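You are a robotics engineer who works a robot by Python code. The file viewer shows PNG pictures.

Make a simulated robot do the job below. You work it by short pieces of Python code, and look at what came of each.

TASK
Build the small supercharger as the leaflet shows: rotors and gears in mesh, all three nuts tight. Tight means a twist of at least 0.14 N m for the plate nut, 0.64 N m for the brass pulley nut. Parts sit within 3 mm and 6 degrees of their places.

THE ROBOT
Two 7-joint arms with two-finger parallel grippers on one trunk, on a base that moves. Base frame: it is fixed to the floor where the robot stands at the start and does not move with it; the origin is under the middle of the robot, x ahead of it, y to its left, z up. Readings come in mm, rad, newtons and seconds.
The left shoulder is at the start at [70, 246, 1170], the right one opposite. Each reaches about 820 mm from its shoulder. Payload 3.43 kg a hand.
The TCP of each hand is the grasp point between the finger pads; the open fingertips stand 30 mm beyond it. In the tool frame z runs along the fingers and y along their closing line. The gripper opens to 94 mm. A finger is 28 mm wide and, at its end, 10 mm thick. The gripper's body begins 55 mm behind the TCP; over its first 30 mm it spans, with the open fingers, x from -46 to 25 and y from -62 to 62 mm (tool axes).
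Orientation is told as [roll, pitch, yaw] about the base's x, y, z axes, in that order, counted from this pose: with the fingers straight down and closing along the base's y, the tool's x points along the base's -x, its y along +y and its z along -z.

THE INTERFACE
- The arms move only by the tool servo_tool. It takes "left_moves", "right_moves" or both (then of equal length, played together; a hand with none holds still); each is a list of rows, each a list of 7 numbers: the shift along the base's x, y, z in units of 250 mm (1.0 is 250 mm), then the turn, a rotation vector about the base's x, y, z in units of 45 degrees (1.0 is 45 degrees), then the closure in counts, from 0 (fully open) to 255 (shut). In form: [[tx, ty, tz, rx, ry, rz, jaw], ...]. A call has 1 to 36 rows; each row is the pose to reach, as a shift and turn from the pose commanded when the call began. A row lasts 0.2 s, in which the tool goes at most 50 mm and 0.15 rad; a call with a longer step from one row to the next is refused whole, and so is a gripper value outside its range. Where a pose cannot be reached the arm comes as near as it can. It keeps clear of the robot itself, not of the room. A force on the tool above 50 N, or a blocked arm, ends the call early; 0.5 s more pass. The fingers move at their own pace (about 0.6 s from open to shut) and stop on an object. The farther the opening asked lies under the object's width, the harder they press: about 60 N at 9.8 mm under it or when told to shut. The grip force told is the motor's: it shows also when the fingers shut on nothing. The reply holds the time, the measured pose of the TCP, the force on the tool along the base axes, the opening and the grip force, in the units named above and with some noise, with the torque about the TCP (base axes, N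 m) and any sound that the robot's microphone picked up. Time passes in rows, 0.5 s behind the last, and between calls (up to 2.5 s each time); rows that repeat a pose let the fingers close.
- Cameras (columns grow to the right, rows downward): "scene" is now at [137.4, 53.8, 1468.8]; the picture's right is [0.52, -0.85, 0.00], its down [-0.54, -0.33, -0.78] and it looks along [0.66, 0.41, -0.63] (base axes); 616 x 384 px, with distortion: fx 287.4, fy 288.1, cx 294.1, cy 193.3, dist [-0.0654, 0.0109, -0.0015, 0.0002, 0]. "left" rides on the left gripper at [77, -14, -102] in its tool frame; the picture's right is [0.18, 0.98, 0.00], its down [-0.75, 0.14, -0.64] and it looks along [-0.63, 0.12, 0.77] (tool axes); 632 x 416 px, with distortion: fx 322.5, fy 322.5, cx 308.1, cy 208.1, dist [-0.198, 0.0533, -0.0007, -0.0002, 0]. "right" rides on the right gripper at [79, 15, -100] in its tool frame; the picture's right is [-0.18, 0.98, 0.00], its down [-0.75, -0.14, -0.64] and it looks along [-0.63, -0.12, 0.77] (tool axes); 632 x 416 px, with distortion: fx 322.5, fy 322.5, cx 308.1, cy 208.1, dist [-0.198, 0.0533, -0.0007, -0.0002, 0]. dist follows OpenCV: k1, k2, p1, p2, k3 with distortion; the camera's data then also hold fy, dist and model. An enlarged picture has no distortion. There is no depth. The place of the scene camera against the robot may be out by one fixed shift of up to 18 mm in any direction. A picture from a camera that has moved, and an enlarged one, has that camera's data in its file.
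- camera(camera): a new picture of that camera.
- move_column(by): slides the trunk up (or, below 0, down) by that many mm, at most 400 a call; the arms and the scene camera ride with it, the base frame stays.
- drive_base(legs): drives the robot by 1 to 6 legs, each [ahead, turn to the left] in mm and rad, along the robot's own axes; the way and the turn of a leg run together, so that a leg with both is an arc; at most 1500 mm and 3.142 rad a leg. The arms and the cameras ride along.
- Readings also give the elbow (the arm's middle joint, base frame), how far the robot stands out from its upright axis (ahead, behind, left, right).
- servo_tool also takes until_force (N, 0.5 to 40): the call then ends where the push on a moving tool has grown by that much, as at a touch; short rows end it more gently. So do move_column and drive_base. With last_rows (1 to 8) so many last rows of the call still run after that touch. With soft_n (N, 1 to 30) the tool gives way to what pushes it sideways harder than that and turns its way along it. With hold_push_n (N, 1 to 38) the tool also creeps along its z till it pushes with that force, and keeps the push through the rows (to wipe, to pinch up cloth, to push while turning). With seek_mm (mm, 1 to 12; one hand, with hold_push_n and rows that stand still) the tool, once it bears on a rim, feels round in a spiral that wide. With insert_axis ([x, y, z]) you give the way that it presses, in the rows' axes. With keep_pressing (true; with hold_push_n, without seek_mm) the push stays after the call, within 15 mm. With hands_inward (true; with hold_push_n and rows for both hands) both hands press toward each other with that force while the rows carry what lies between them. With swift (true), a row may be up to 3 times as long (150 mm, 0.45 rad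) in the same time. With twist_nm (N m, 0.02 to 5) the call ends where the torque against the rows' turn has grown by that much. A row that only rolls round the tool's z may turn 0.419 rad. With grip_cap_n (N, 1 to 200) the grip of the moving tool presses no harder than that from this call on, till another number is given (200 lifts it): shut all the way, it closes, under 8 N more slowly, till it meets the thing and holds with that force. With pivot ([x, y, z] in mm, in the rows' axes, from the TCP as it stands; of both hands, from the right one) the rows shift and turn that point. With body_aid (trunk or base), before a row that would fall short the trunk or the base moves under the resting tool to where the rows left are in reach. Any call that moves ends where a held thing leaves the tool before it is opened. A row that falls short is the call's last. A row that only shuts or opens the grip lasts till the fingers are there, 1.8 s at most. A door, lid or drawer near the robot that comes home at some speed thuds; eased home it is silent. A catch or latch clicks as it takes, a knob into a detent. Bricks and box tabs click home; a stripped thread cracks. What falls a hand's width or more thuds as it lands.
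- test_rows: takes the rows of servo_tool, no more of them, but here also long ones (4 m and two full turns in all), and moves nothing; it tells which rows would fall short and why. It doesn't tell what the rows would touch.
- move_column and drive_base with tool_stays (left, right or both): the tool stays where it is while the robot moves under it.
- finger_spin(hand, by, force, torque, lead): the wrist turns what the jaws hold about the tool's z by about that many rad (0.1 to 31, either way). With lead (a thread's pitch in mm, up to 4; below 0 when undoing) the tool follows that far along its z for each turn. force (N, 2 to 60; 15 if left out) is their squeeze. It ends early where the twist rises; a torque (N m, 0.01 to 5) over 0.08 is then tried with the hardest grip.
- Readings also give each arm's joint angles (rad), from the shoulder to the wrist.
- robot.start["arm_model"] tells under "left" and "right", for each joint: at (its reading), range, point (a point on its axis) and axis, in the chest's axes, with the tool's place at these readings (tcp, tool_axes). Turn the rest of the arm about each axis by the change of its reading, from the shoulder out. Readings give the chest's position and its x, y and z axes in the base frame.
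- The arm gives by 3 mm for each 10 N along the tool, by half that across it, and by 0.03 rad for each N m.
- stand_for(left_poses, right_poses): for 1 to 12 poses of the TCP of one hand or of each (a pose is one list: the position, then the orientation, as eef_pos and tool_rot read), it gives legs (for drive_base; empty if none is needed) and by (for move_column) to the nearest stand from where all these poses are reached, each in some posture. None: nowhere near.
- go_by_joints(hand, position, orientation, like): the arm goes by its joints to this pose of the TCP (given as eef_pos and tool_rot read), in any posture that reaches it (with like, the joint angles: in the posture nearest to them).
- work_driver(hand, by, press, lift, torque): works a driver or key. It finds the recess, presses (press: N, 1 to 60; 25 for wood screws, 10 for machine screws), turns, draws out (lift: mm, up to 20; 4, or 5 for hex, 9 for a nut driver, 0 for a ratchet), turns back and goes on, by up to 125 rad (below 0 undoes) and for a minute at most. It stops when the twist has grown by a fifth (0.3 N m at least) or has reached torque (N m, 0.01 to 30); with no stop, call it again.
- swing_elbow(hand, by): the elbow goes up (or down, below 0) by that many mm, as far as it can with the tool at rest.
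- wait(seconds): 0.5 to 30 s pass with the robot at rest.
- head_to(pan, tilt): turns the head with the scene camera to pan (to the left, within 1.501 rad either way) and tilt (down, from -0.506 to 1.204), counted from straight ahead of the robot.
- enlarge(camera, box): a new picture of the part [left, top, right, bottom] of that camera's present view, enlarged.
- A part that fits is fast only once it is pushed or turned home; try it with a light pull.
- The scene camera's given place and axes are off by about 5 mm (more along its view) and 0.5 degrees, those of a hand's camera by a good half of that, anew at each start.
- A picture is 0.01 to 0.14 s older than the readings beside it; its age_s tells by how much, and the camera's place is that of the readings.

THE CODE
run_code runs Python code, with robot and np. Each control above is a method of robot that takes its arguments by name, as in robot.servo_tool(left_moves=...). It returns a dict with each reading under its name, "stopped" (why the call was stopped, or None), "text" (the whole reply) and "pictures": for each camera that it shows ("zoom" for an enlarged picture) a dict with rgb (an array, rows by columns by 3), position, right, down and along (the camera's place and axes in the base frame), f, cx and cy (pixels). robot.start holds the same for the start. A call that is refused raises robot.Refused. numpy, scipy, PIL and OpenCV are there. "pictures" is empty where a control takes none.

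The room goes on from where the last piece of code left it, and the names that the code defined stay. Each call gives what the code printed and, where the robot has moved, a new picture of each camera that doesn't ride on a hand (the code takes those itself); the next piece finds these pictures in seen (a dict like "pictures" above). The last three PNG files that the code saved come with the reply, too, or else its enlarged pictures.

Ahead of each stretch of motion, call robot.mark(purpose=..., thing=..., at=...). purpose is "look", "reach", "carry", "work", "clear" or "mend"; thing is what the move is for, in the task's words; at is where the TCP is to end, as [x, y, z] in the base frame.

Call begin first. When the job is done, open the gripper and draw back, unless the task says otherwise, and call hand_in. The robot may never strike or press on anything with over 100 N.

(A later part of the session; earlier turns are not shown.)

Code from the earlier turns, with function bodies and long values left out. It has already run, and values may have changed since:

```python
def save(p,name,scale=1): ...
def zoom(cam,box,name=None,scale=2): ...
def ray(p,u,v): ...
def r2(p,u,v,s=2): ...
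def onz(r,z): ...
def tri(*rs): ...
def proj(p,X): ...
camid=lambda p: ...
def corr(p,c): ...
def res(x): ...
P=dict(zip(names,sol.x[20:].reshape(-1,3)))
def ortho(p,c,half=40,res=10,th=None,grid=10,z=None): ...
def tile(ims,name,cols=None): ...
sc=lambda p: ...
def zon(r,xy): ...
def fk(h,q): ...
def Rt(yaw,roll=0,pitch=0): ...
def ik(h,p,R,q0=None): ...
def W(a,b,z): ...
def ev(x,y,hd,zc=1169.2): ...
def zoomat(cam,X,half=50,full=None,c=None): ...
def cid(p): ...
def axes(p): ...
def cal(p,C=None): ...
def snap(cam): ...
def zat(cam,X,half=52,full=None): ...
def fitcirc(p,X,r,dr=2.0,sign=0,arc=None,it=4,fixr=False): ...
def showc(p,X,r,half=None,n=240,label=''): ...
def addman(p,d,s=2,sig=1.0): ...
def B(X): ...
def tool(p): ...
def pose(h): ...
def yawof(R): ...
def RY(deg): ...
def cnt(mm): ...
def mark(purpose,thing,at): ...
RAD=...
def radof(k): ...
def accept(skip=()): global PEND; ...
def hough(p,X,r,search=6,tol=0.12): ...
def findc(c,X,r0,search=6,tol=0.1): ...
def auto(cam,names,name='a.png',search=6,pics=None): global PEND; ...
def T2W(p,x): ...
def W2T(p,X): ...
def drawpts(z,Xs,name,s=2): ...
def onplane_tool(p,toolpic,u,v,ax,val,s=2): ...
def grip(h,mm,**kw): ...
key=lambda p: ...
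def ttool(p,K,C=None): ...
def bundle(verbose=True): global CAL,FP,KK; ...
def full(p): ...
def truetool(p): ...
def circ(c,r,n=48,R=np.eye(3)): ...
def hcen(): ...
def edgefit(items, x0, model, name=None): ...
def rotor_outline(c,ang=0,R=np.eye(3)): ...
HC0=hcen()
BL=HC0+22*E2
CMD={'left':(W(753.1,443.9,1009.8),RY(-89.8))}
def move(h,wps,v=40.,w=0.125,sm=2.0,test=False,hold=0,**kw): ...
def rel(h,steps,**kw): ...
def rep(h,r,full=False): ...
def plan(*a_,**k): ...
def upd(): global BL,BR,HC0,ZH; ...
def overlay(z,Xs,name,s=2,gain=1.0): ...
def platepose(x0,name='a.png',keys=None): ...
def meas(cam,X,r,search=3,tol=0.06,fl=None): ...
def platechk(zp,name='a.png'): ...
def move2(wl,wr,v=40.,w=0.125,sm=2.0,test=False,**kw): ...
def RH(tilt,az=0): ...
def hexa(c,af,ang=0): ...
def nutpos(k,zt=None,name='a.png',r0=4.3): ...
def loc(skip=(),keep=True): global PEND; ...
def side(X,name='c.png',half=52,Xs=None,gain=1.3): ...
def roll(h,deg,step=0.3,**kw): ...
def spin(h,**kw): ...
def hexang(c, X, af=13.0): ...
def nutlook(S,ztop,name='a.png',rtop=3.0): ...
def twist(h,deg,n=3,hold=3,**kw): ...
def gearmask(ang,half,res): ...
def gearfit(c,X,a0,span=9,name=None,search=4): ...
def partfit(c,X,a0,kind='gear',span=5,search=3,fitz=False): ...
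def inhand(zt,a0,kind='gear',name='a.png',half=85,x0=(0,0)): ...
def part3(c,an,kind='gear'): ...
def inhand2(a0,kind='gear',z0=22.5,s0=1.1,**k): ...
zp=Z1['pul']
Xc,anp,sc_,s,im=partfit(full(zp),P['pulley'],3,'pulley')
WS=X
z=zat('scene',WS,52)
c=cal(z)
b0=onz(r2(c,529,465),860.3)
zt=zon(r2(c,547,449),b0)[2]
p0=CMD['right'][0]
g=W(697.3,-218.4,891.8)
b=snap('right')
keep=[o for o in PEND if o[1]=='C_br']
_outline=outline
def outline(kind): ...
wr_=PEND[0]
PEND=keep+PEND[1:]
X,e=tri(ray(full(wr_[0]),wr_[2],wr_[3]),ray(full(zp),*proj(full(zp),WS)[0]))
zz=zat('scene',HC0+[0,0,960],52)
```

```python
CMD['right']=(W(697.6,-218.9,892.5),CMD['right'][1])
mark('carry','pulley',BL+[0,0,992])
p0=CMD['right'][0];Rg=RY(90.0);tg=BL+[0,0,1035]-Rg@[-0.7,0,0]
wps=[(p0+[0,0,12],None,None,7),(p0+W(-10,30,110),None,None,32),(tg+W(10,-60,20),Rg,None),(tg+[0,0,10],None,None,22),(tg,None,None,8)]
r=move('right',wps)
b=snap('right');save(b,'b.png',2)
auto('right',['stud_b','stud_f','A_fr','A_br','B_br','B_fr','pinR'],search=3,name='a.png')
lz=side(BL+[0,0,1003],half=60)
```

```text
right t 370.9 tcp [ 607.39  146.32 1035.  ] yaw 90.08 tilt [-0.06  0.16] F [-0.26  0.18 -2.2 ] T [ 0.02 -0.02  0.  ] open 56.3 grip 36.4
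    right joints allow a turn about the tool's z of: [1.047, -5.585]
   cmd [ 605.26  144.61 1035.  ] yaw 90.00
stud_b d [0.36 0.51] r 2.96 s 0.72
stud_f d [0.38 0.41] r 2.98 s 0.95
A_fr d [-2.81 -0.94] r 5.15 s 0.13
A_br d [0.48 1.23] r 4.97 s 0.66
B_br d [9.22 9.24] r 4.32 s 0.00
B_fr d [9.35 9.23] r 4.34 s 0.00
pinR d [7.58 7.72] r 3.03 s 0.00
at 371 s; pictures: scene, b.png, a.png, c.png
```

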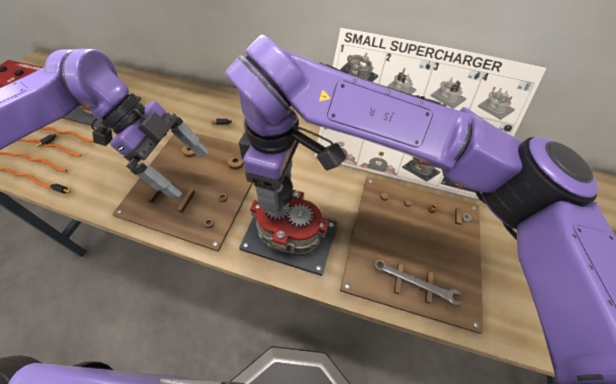

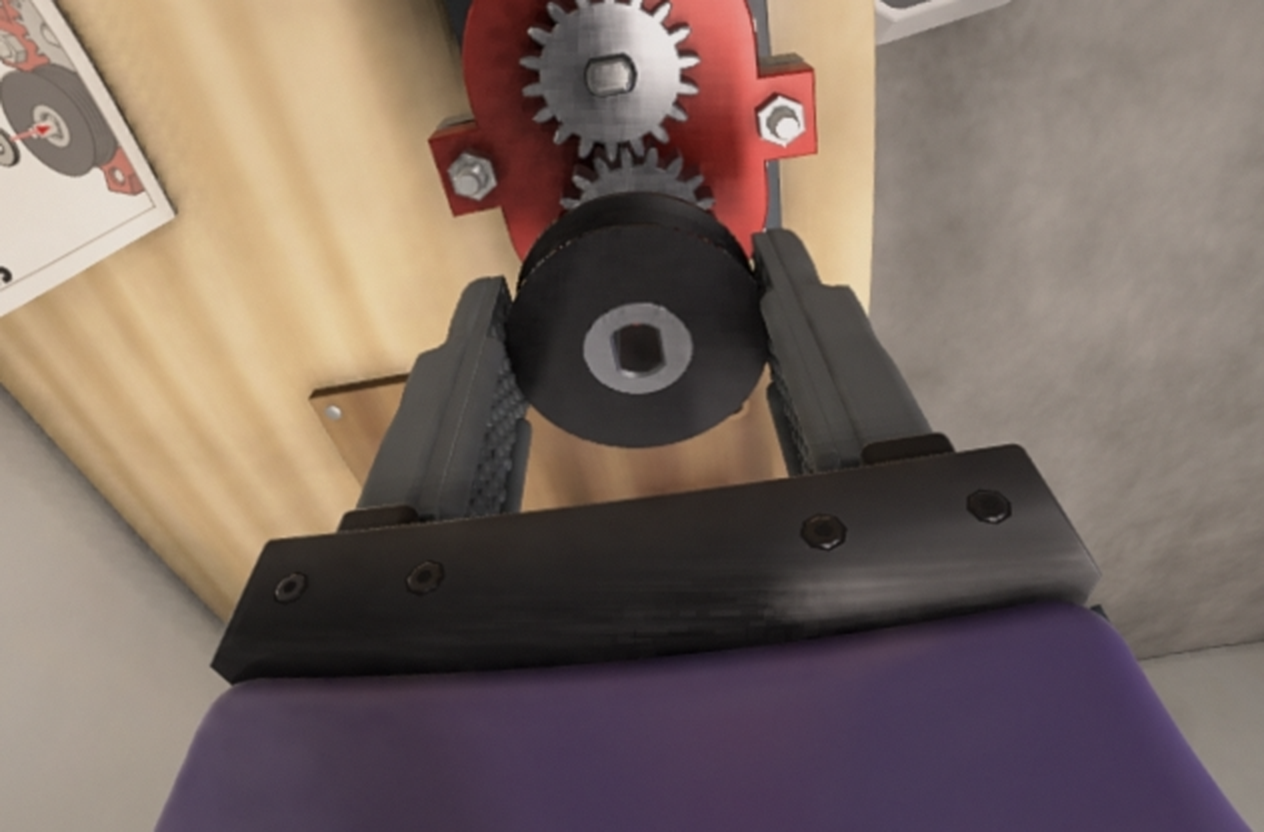

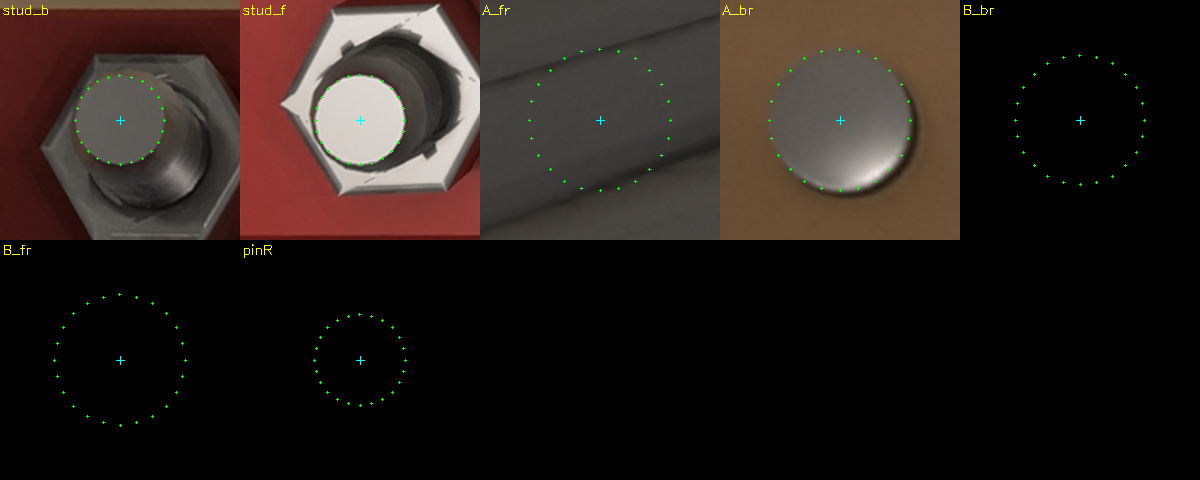

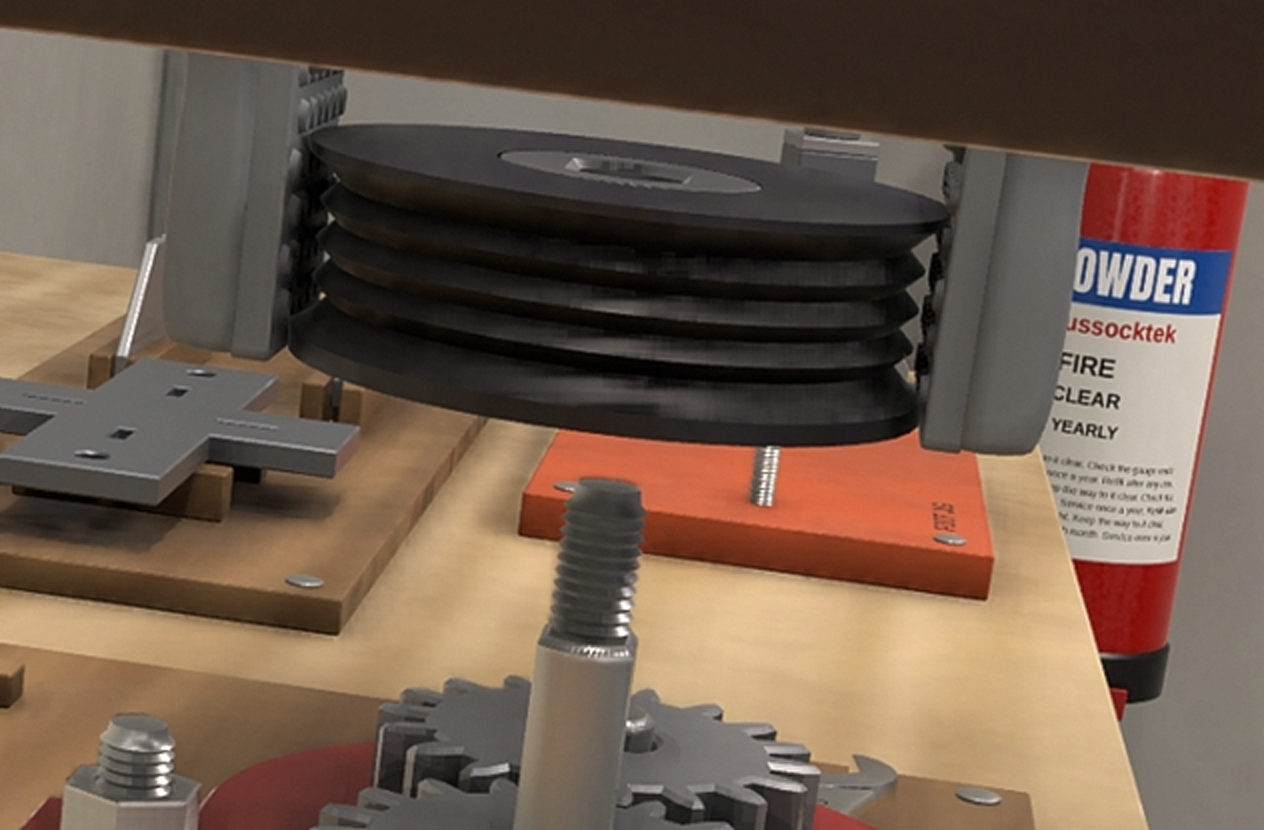

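```python
t,R=loc(skip=['A_fr','B_br','B_fr','pinR'])
fl=snap('right');X=t+R@[0,0,10];z=zat('right',X,60,fl);Xc,an,sc_,s,im=partfit(full(z),X,0,'pulley');print(B(Xc-BL),an,sc_)
auto('left',['A_fr','A_br','B_fl','B_bl'],search=4,name='x.png');loc()
o,d=ray(full(z),*proj(full(z),Xc)[0])
# hub centre in the (turned) side picture
uv=np.array([1263-630,829-171])
X2,e=tri((o,d),r2(full(lz),*uv));print('hub',B(X2-BL),e,(X2-t)@R)
side(BL+[0,0,1003],half=60,Xs=[circ(X2,11.7),circ(X2,29,90),circ(X2-[0,0,22],29,90),circ(BL+[0,0,996.5],3)])
```

```text
true tcp [ 607.1   145.95 1034.98] yaw 90.01 tilt [-0.09  0.08] res 0.5
[   1.85    1.29 1024.98] 5.34007828977096e-07 0.45417510158264285
A_fr d [ 0.18 -0.99] r 4.93 s 0.72
A_br d [ 1.26 -1.24] r 5.03 s 0.70
B_fl d [ 0.19 -1.27] r 4.98 s 0.89
B_bl d [ 0.54 -1.38] r 5.03 s 0.92
true tcp [ 606.11  334.6  1016.54] yaw -90.12 tilt [  0.03 -32.77] res 0.1
hub [   1.77    1.16 1025.16] [0.06, 0.06] [-0.5   0.04  9.82]
at 371 s; pictures: x.png, c.png
```

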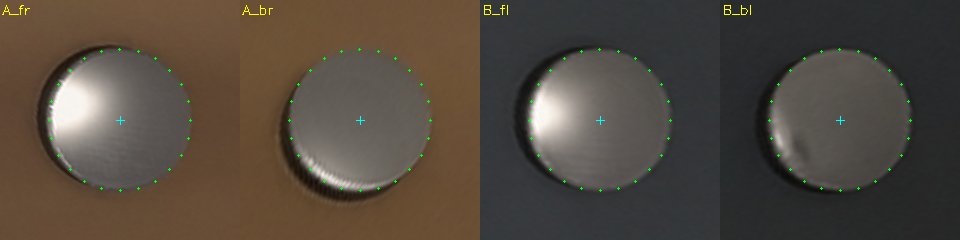

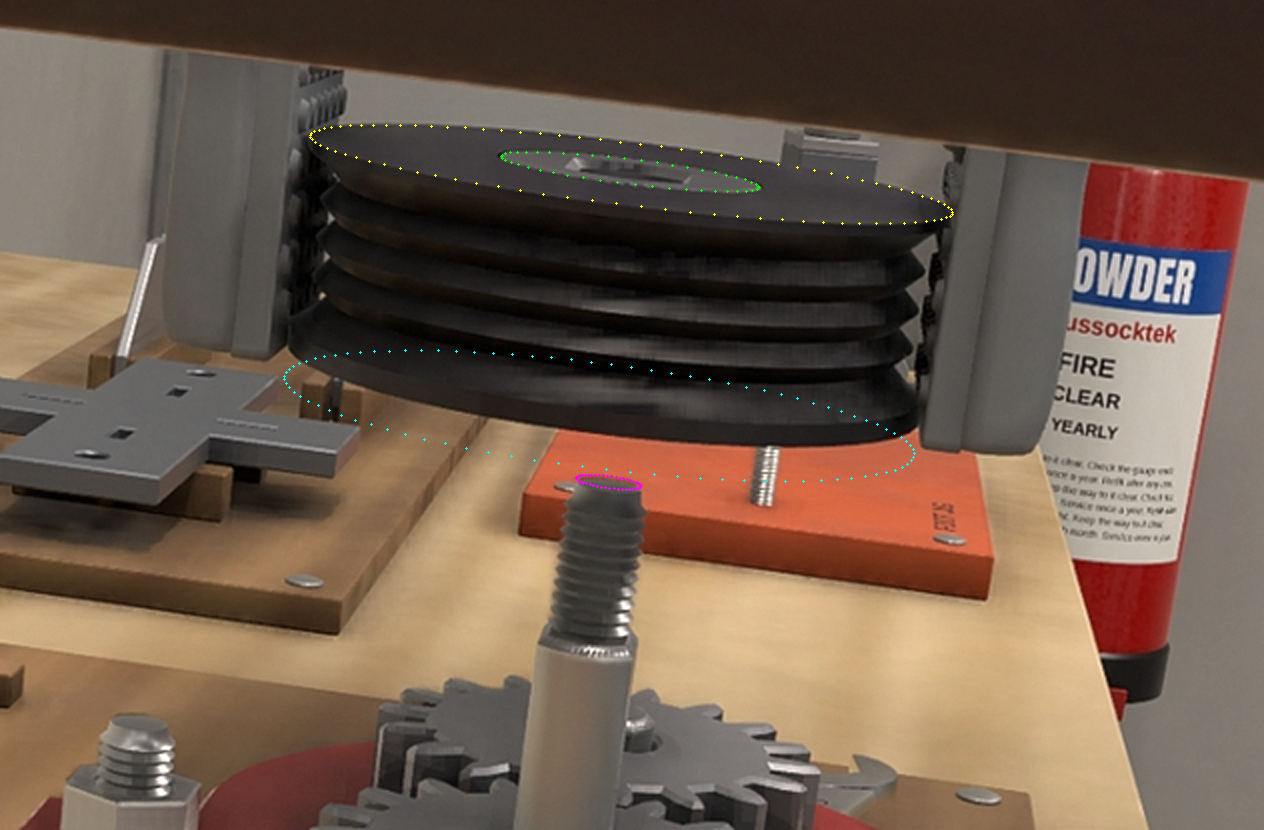

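```python
r=rel('right',[((-1.7,-1.1,-3),0,None,2.0),((-1.7,-1.1,-48),0,None,4)],until_force=6,sm=1)
b=snap('right');side(BL+[0,0,975],half=65);save(zat('right',BL+[0,0,985],60),'a.png',1)
```

```text
right t 374.5 tcp [604.12 144.41 993.31] yaw 90.13 tilt [-0.07  0.02] F [-0.01  0.32 -0.9 ] T [-0.02 -0.04  0.02] open 56.3 grip 36.2
    right joints allow a turn about the tool's z of: [1.047, -5.76]
    stopped in row 15 (right hand): the force on the tool changed by as much as was asked; the commanded pose now lies on the row's line, as far along as the tool got
   cmd [603.56 143.51 993.31] yaw 90.00
at 374 s; pictures: scene, c.png, a.png
```

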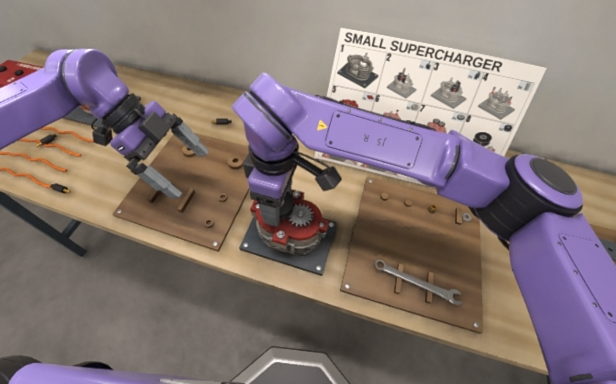

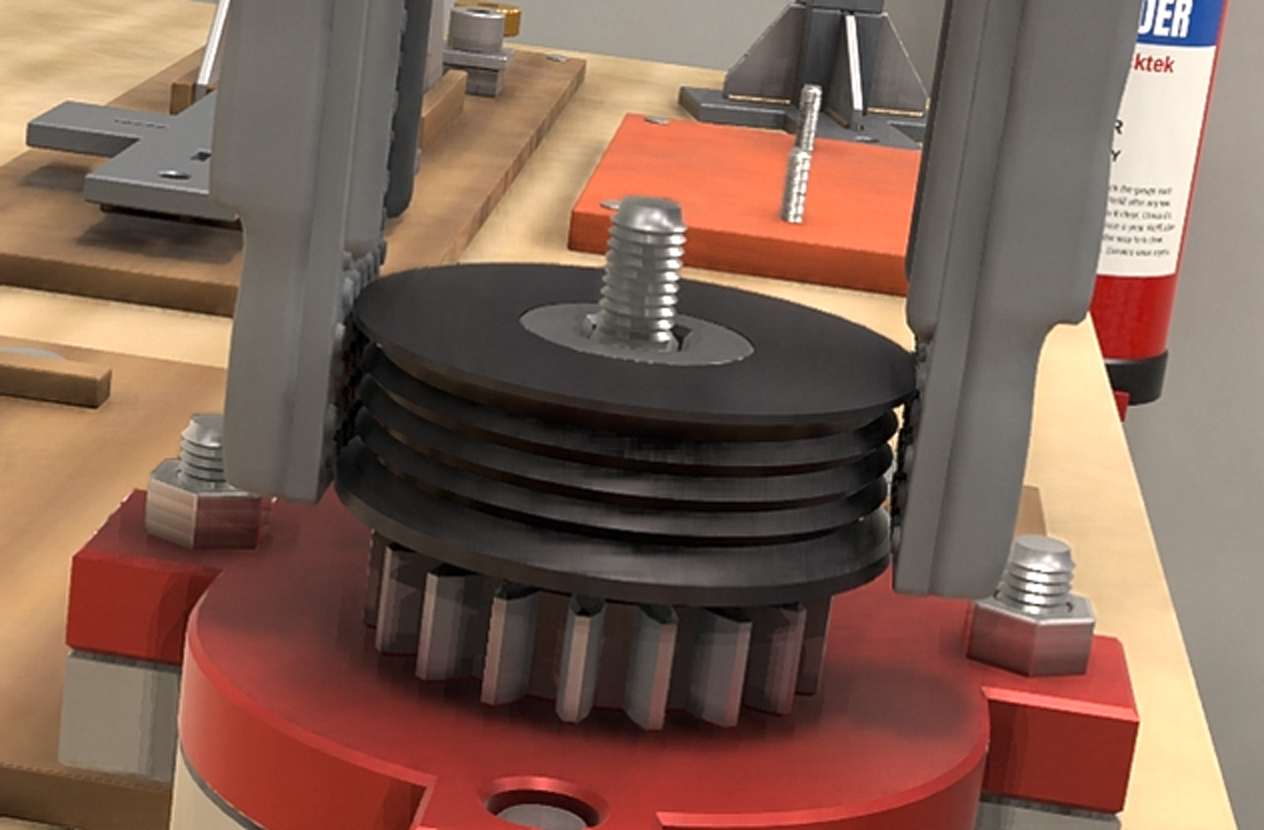

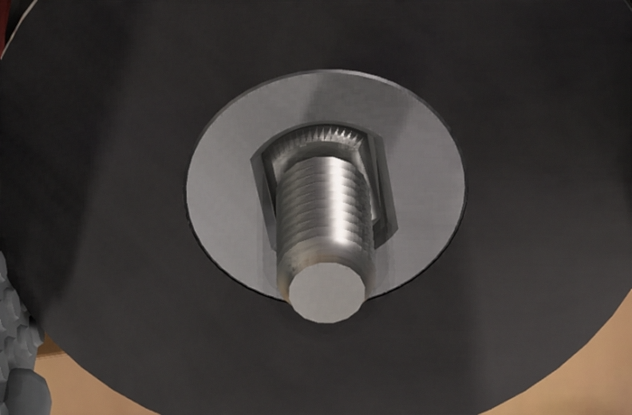

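```python
P['washer']=W(770.35,-246.05,863.45)
CMD['right']=(W(604.4,144.2,993.0),CMD['right'][1]);p0=CMD['right'][0]
mark('clear','pulley',p0+[0,0,45])
r=rel('right',[((-0.3,-0.3,0),None,cnt(65)),((0,0,8),None,None,8)],sm=1)
g=W(770.3,-250.0,890.3)
mark('reach','washer',g)
r=move('right',[(p0+[0,0,48],None,None,28),(p0+W(45,-120,35),None,cnt(31)),(g+W(-3,5,65),RY(90),None),(g+[0,0,22],None,None,25),(g+[0,0,10],None,None,8)])
b=snap('right');save(b,'b.png',2)
auto('right',['washer','brass','C_br'],search=3,name='a.png')
```

```text
right t 375.7 tcp [ 605.08  144.81 1000.73] yaw 90.12 tilt [-0.05  0.1 ] F [ 0.63 -0.7   0.9 ] T [-0.02 -0.   -0.02] open 65.2 grip 0.1
    right joints allow a turn about the tool's z of: [1.047, -5.76]
   cmd [ 604.4  144.2 1001. ] yaw 90.00
right t 379.8 tcp [ 769.31 -250.06  897.36] yaw 90.13 tilt [0.15 0.16] F [-0.22 -0.04 -0.9 ] T [-0.01  0.    0.01] open 31.8 grip 0.1
    right joints allow a turn about the tool's z of: [1.222, -4.887]
   cmd [ 770.3 -250.   900.3] yaw 90.00
washer d [-0.21 -0.63] r 4.32 s 0.96
brass d [0.67 2.75] r 4.59 s 0.02
C_br d [-0.71 -0.4 ] r 4.94 s 0.94
at 380 s; pictures: scene, b.png, a.png
```

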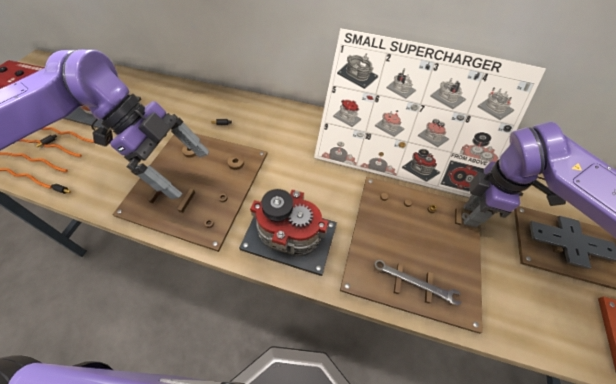

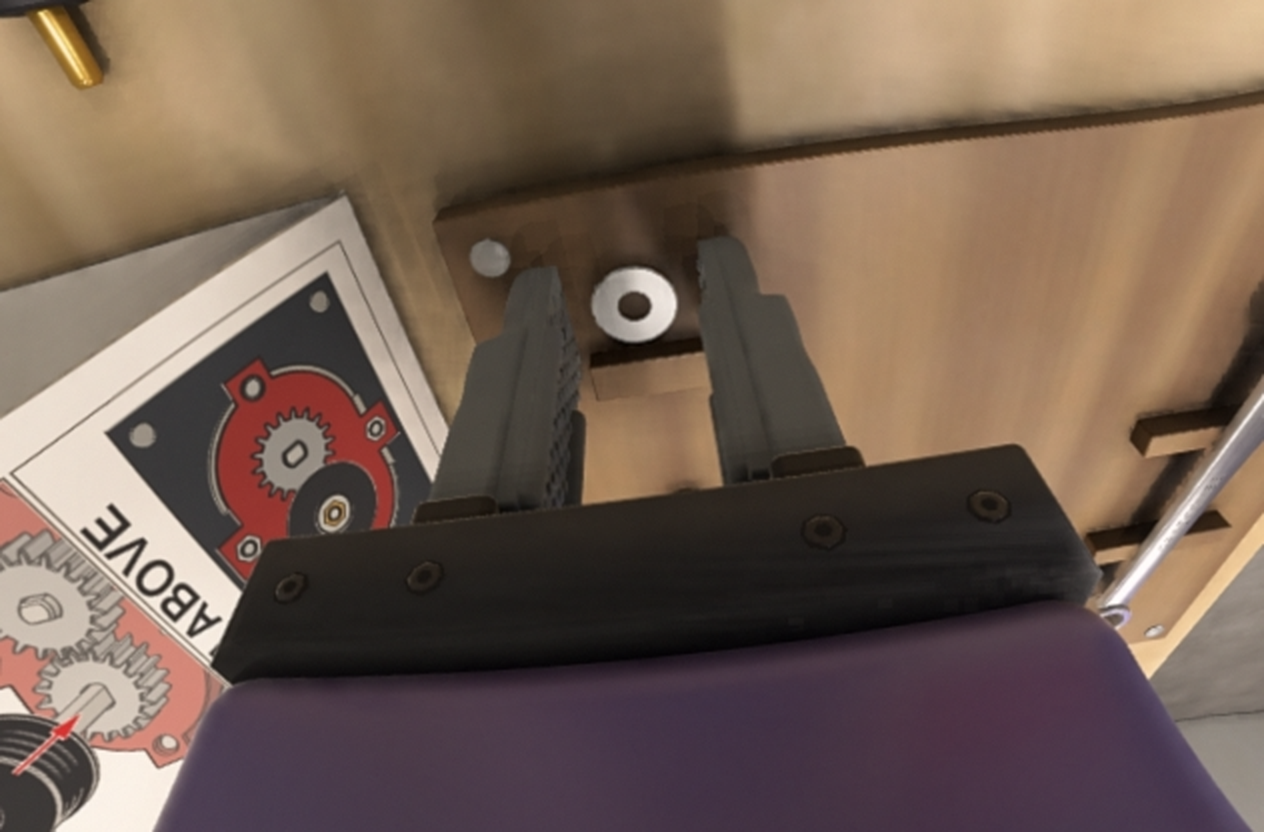

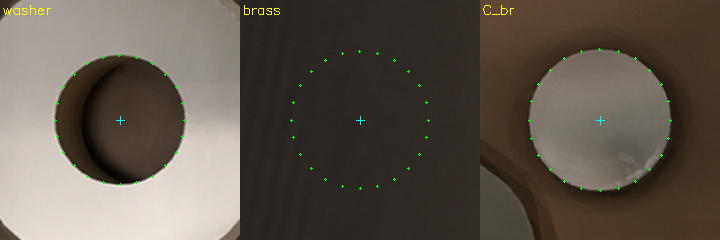

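```python
t,R=loc(skip=['brass'])
r=rel('right',[((0.6,-0.3,-2),None,None,2),((0.6,-0.3,-13),None,None,1.5)],until_force=3,sm=1)
b=snap('right');auto('right',['washer','C_br'],search=3,name='a.png');t,R=loc()
```

```text
true tcp [ 769.46 -250.18  898.59] yaw 90.13 tilt [0.16 0.17] res 0.8
right t 382.3 tcp [ 771.82 -249.59  889.6 ] yaw 90.11 tilt [0.18 0.18] F [ 0.04 -0.22  0.4 ] T [ 0.01  0.01 -0.03] open 31.4 grip 0.0
    right joints allow a turn about the tool's z of: [1.222, -4.887]
    stopped in row 10 (right hand): the force on the tool changed by as much as was asked; the commanded pose now lies on the row's line, as far along as the tool got
   cmd [ 770.9 -250.3  889.6] yaw 90.00
washer d [0.71 0.02] r 4.36 s 0.96
C_br d [0.41 0.1 ] r 4.98 s 0.95
true tcp [ 771.11 -249.94  890.14] yaw 90.13 tilt [0.18 0.18] res 0.5
at 382 s; pictures: scene, a.png
```

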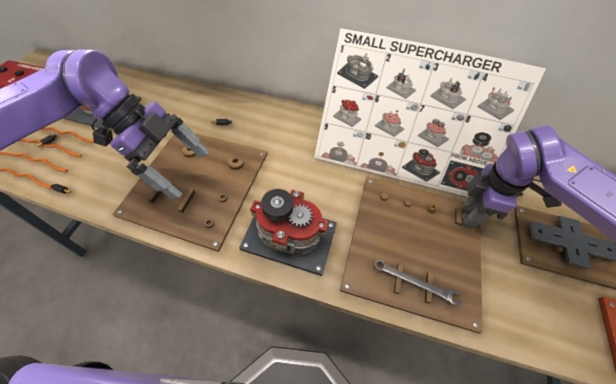

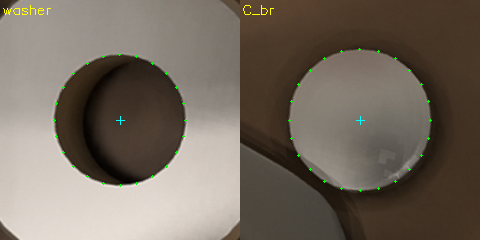

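```python
r=grip('right',17)
wt=nutpos('washer',26.8,name='a.png',r0=4.3)
save(zat('right',P['washer']+[0,-3,0],60),'b.png',1)
```

```text
right t 382.8 tcp [ 770.59 -247.88  889.26] yaw 90.13 tilt [-0.03  0.12] F [-0.51  0.04  0.6 ] T [ 0.02 -0.01  0.  ] open 21.1 grip 21.6
    right joints allow a turn about the tool's z of: [1.222, -4.887]
nut in tool [-2.28  0.13 26.81] r 4.10 s 0.45
at 383 s; pictures: scene, a.png, b.png
```

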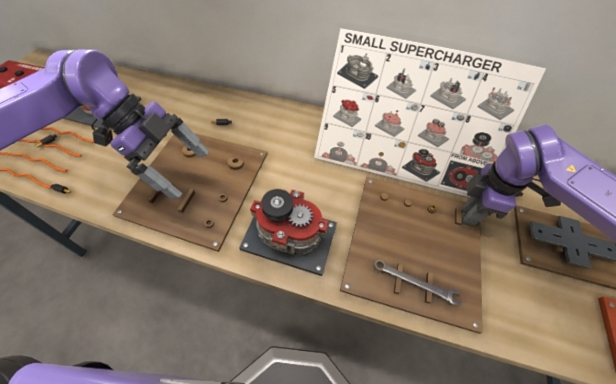

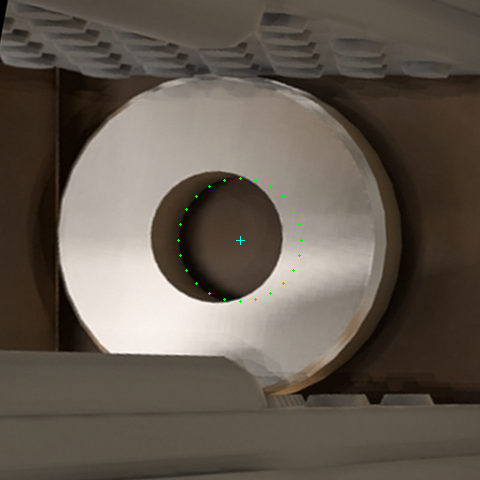

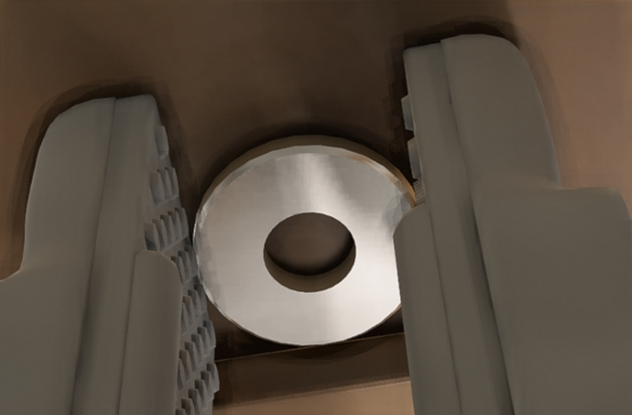

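```python
CMD['right']=(W(770.9,-250.0,890.0),CMD['right'][1])
mark('carry','washer',BL+W(0,-3.8,1014))
p0=CMD['right'][0];Rg=RY(90.0);tg=BL+[0,0,1031]-Rg@[-3.83,-0.1,0]+W(-0.8,-0.6,0)
wps=[(p0+[0,0,12],None,None,6),(p0+W(-20,30,110),None,None,32),(tg+W(15,-60,20),Rg,None),(tg+[0,0,10],None,None,22),(tg,None,None,8)]
r=move('right',wps)
b=snap('right');save(b,'b.png',1)
auto('right',['stud_b','stud_f','A_fr','A_br','pinL'],search=3,name='a.png')
lz=side(BL+[0,0,1000],half=52)
```

```text
right t 387.3 tcp [ 605.38  141.95 1031.21] yaw 90.14 tilt [-0.04  0.3 ] F [0.37 0.2  0.7 ] T [-0.01  0.01  0.02] open 21.1 grip 21.7
    right joints allow a turn about the tool's z of: [1.047, -5.585]
   cmd [ 604.36  140.88 1031.  ] yaw 90.00
stud_b d [0.48 1.54] r 2.97 s 0.79
stud_f d [0.37 1.37] r 2.98 s 0.94
A_fr d [0.13 2.42] r 4.87 s 0.88
A_br d [0.68 2.64] r 4.96 s 0.65
pinL d [ 1.76 -2.65] r 3.05 s 0.17
at 387 s; pictures: scene, b.png, a.png, c.png
```

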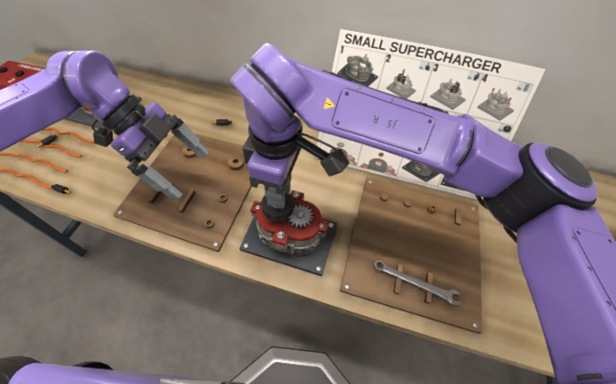

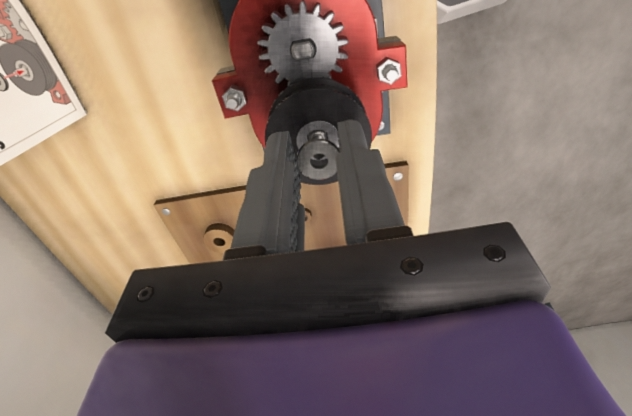

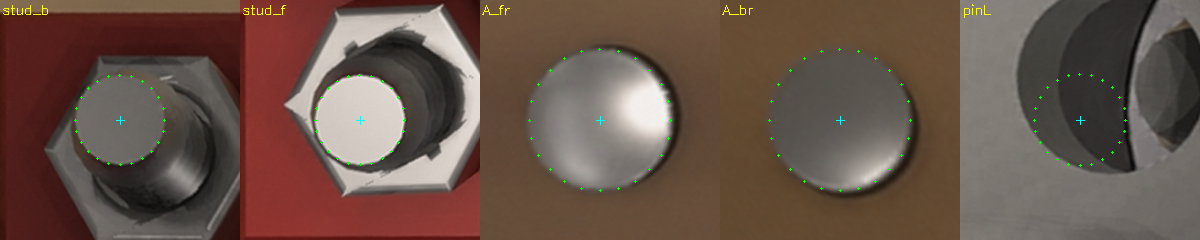

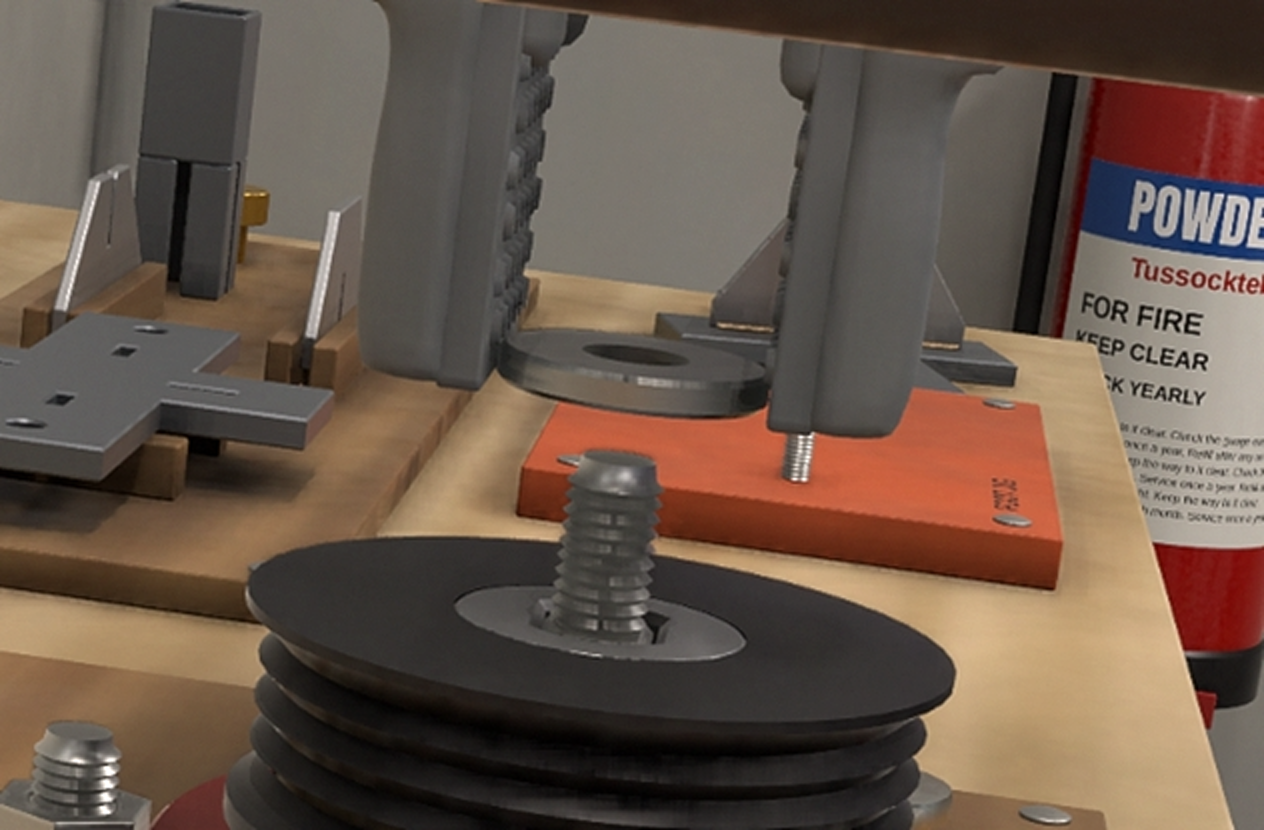

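```python
t,R=loc(skip=['pinL'])
fl=snap('right');X=t+R@[-3.83,-0.1,26.8];z=zat('right',X,52,fl);Xf,rr,s=findc(full(z),X,4.3,1.2,0.05);print('washer - shaft',B(Xf-BL),rr,s)
Xs_,rr,s=findc(full(z),BL+[0,0,996.5],3.0,2,0.05);print('shaft top',B(Xs_-BL),rr,s)
tile([showc(full(z),Xf,4.3,half=14,n=500),showc(full(z),Xs_,3,half=14,n=500)],'a.png')
```

```text
true tcp [ 605.    140.8  1030.91] yaw 90.06 tilt [-0.04  0.1 ] res 0.8
washer - shaft [  -0.23   -0.63 1004.12] 4.385736289919753 0.7735755922089496
shaft top [ -0.14  -0.07 996.5 ] 3.0156237960614987 0.3368868917360853
at 387 s; pictures: a.png
```

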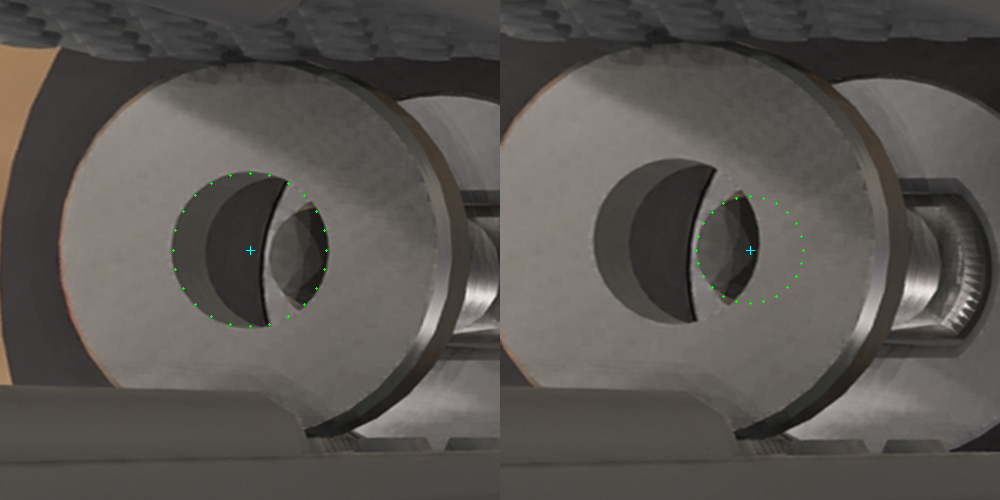

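```python
r=rel('right',[((0.1,0.5,-2),0,None,2.0),((0.1,0.5,-21),0,None,2)],until_force=3,sm=1)
lz=side(BL+[0,0,990],half=52)
```

```text
right t 389.1 tcp [ 603.26  142.59 1023.83] yaw 90.00 tilt [-0.06  0.25] F [0.63 0.03 0.1 ] T [ 0.01 -0.03  0.  ] open 21.1 grip 21.3
    right joints allow a turn about the tool's z of: [1.047, -5.76]
    stopped in row 7 (right hand): the force on the tool changed by as much as was asked; the commanded pose now lies on the row's line, as far along as the tool got
   cmd [ 604.46  141.38 1023.84] yaw 90.00
at 389 s; pictures: scene, c.png
```

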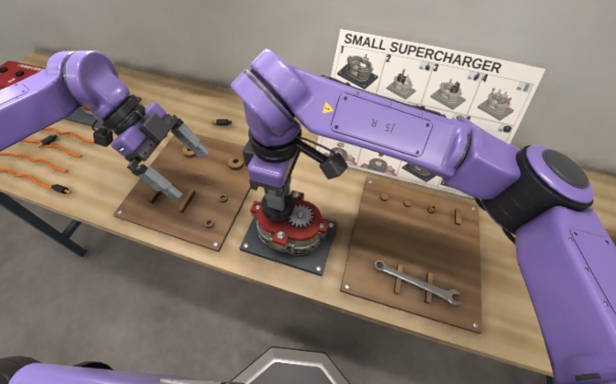

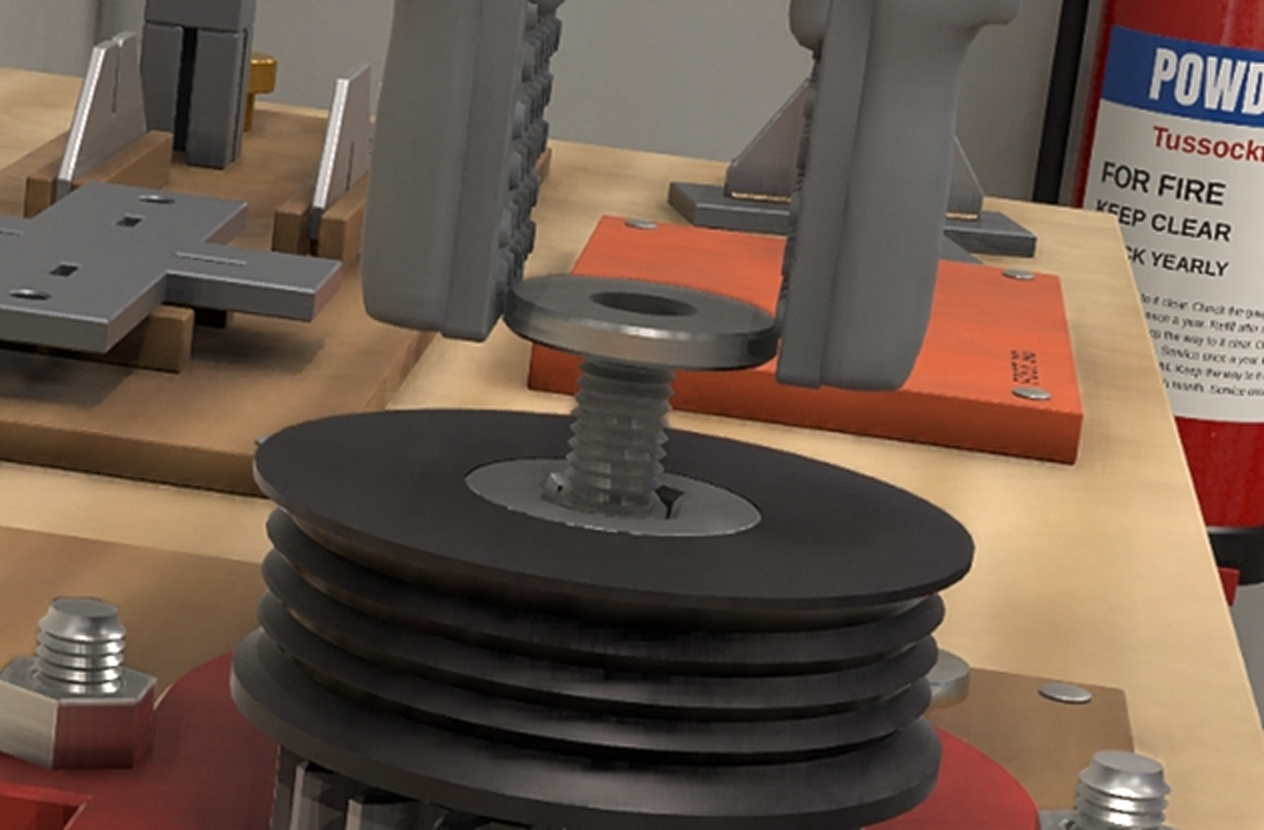

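```python
b=snap('right');auto('right',['stud_b','stud_f','A_fr','A_br'],search=3,name='x.png');t,R=loc()
X=t+R@[-3.83,-0.1,26.8];z=zat('right',X,52);Xf,rr,s=findc(full(z),X,4.3,1.2,0.05);print('washer - shaft',B(Xf-BL),rr,s)
Xs_,rr,s=findc(full(z),BL+[0,0,996.5],3.0,1.5,0.05);print('shaft top',B(Xs_-BL),rr,s)
tile([showc(full(z),Xf,4.3,half=14,n=500),showc(full(z),Xs_,3,half=14,n=500)],'a.png')
```

```text
stud_b d [-1.69  0.94] r 2.96 s 0.81
stud_f d [-1.2   0.98] r 2.96 s 0.94
A_fr d [-1.11  1.49] r 4.84 s 0.90
A_br d [-1.99  0.93] r 4.95 s 0.67
true tcp [ 604.57  141.46 1024.65] yaw 90.03 tilt [-0.02  0.11] res 1.0
washer - shaft [ -0.66   0.01 997.86] 4.383696879500057 0.8715342963609071
shaft top [ -0.15  -0.02 996.5 ] 2.9648232189962913 0.791869899453715
at 389 s; pictures: x.png, a.png
```

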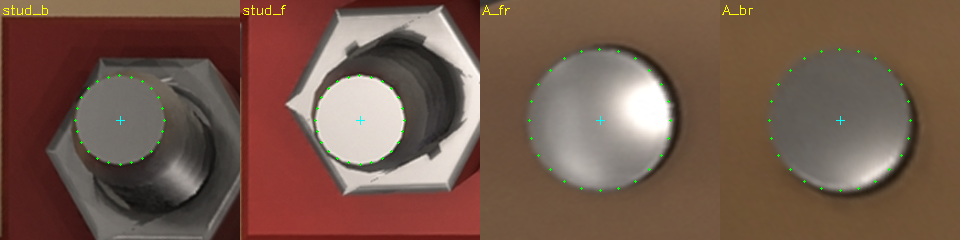

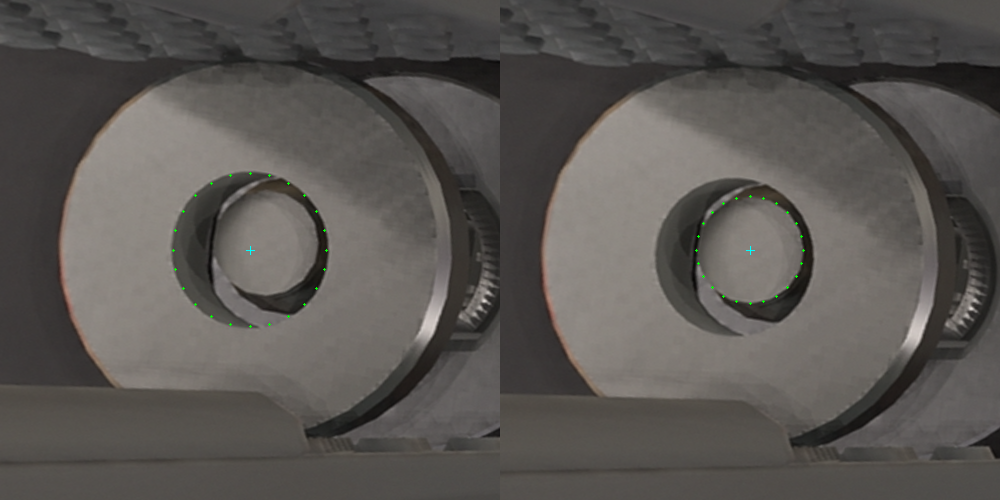

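```python
r=rel('right',[((0.6,0,0),0,None,0.6),((0.6,0,-14.5),0,None,2)],until_force=4,sm=1)
lz=side(BL+[0,0,990],half=52)
```

```text
right t 391.4 tcp [ 604.15  140.92 1011.43] yaw 90.09 tilt [-0.    0.39] F [-0.83  1.07  1.8 ] T [ 0.11  0.05 -0.02] open 21.1 grip 21.4
    right joints allow a turn about the tool's z of: [1.047, -5.76]
   cmd [ 605.06  141.38 1009.34] yaw 90.00
at 391 s; pictures: scene, c.png
```

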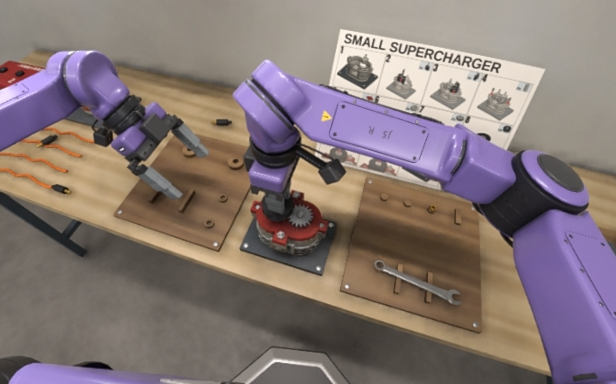

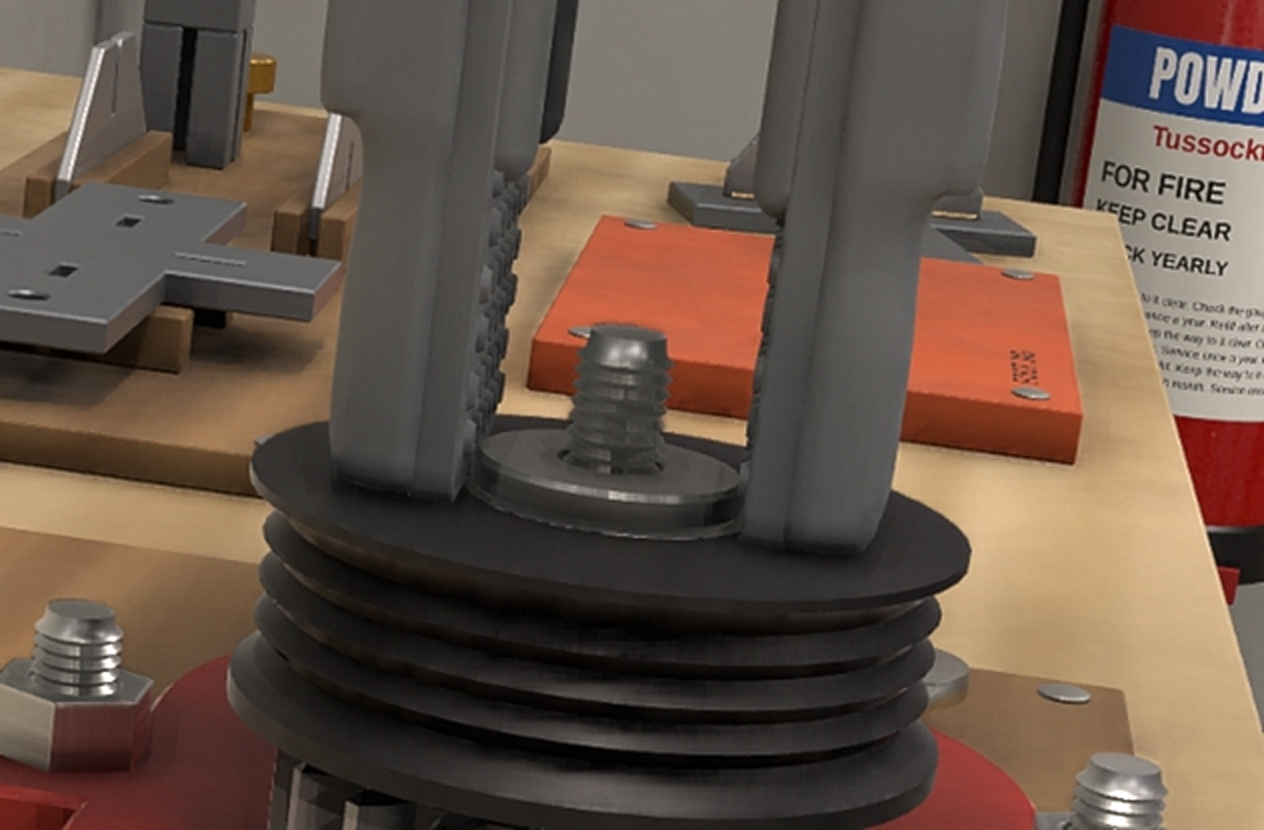

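```python
CMD['right']=(W(605.1,141.4,1010.3),CMD['right'][1]);p0=CMD['right'][0]
mark('clear','washer',p0+[0,0,30])
r=rel('right',[((0,0,1),None,cnt(29)),((0,0,8),None,None,8)],sm=1)
g=P['brass']+[0,0,24.8]
mark('reach','brass nut',g)
r=move('right',[(p0+[0,0,30],None,None,24),(p0+W(50,-130,20),RY(125),cnt(22)),(g+W(-5,5,55),RY(180),None),(g+[0,0,14],None,None,25),(g,None,None,8)])
b=snap('right');auto('right',['brass','C_bl','C_br'],search=3);t,R=loc();print('nut in tool',(P['brass']-t)@R)
lz=side(BL+[0,0,985],half=52)
```

```text
right t 392.3 tcp [ 605.58  140.52 1018.47] yaw 90.14 tilt [-0.03  0.35] F [-0.22 -0.04 -0.9 ] T [-0.02  0.01  0.01] open 28.8 grip 0.0
    right joints allow a turn about the tool's z of: [1.047, -5.76]
   cmd [ 605.1  141.4 1018.3] yaw 90.00
right t 396.7 tcp [ 764.09 -166.46  897.55] yaw -180.08 tilt [-0.46  0.02] F [-0.22 -0.04  0.1 ] T [-0.01  0.01  0.  ] open 22.9 grip 0.1
    right joints allow a turn about the tool's z of: [3.142, -3.491]
   cmd [ 765.11 -166.5   899.31] yaw -180.00
brass d [-1.21  1.04] r 4.35 s 0.88
C_bl d [-1.46  0.19] r 4.89 s 0.82
C_br d [-1.39  1.82] r 4.97 s 0.92
true tcp [ 765.79 -167.58  898.45] yaw -180.08 tilt [-0.44 -0.01] res 0.4
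nut in tool [-0.5  -1.08 23.95]
at 397 s; pictures: scene, a.png, c.png
```

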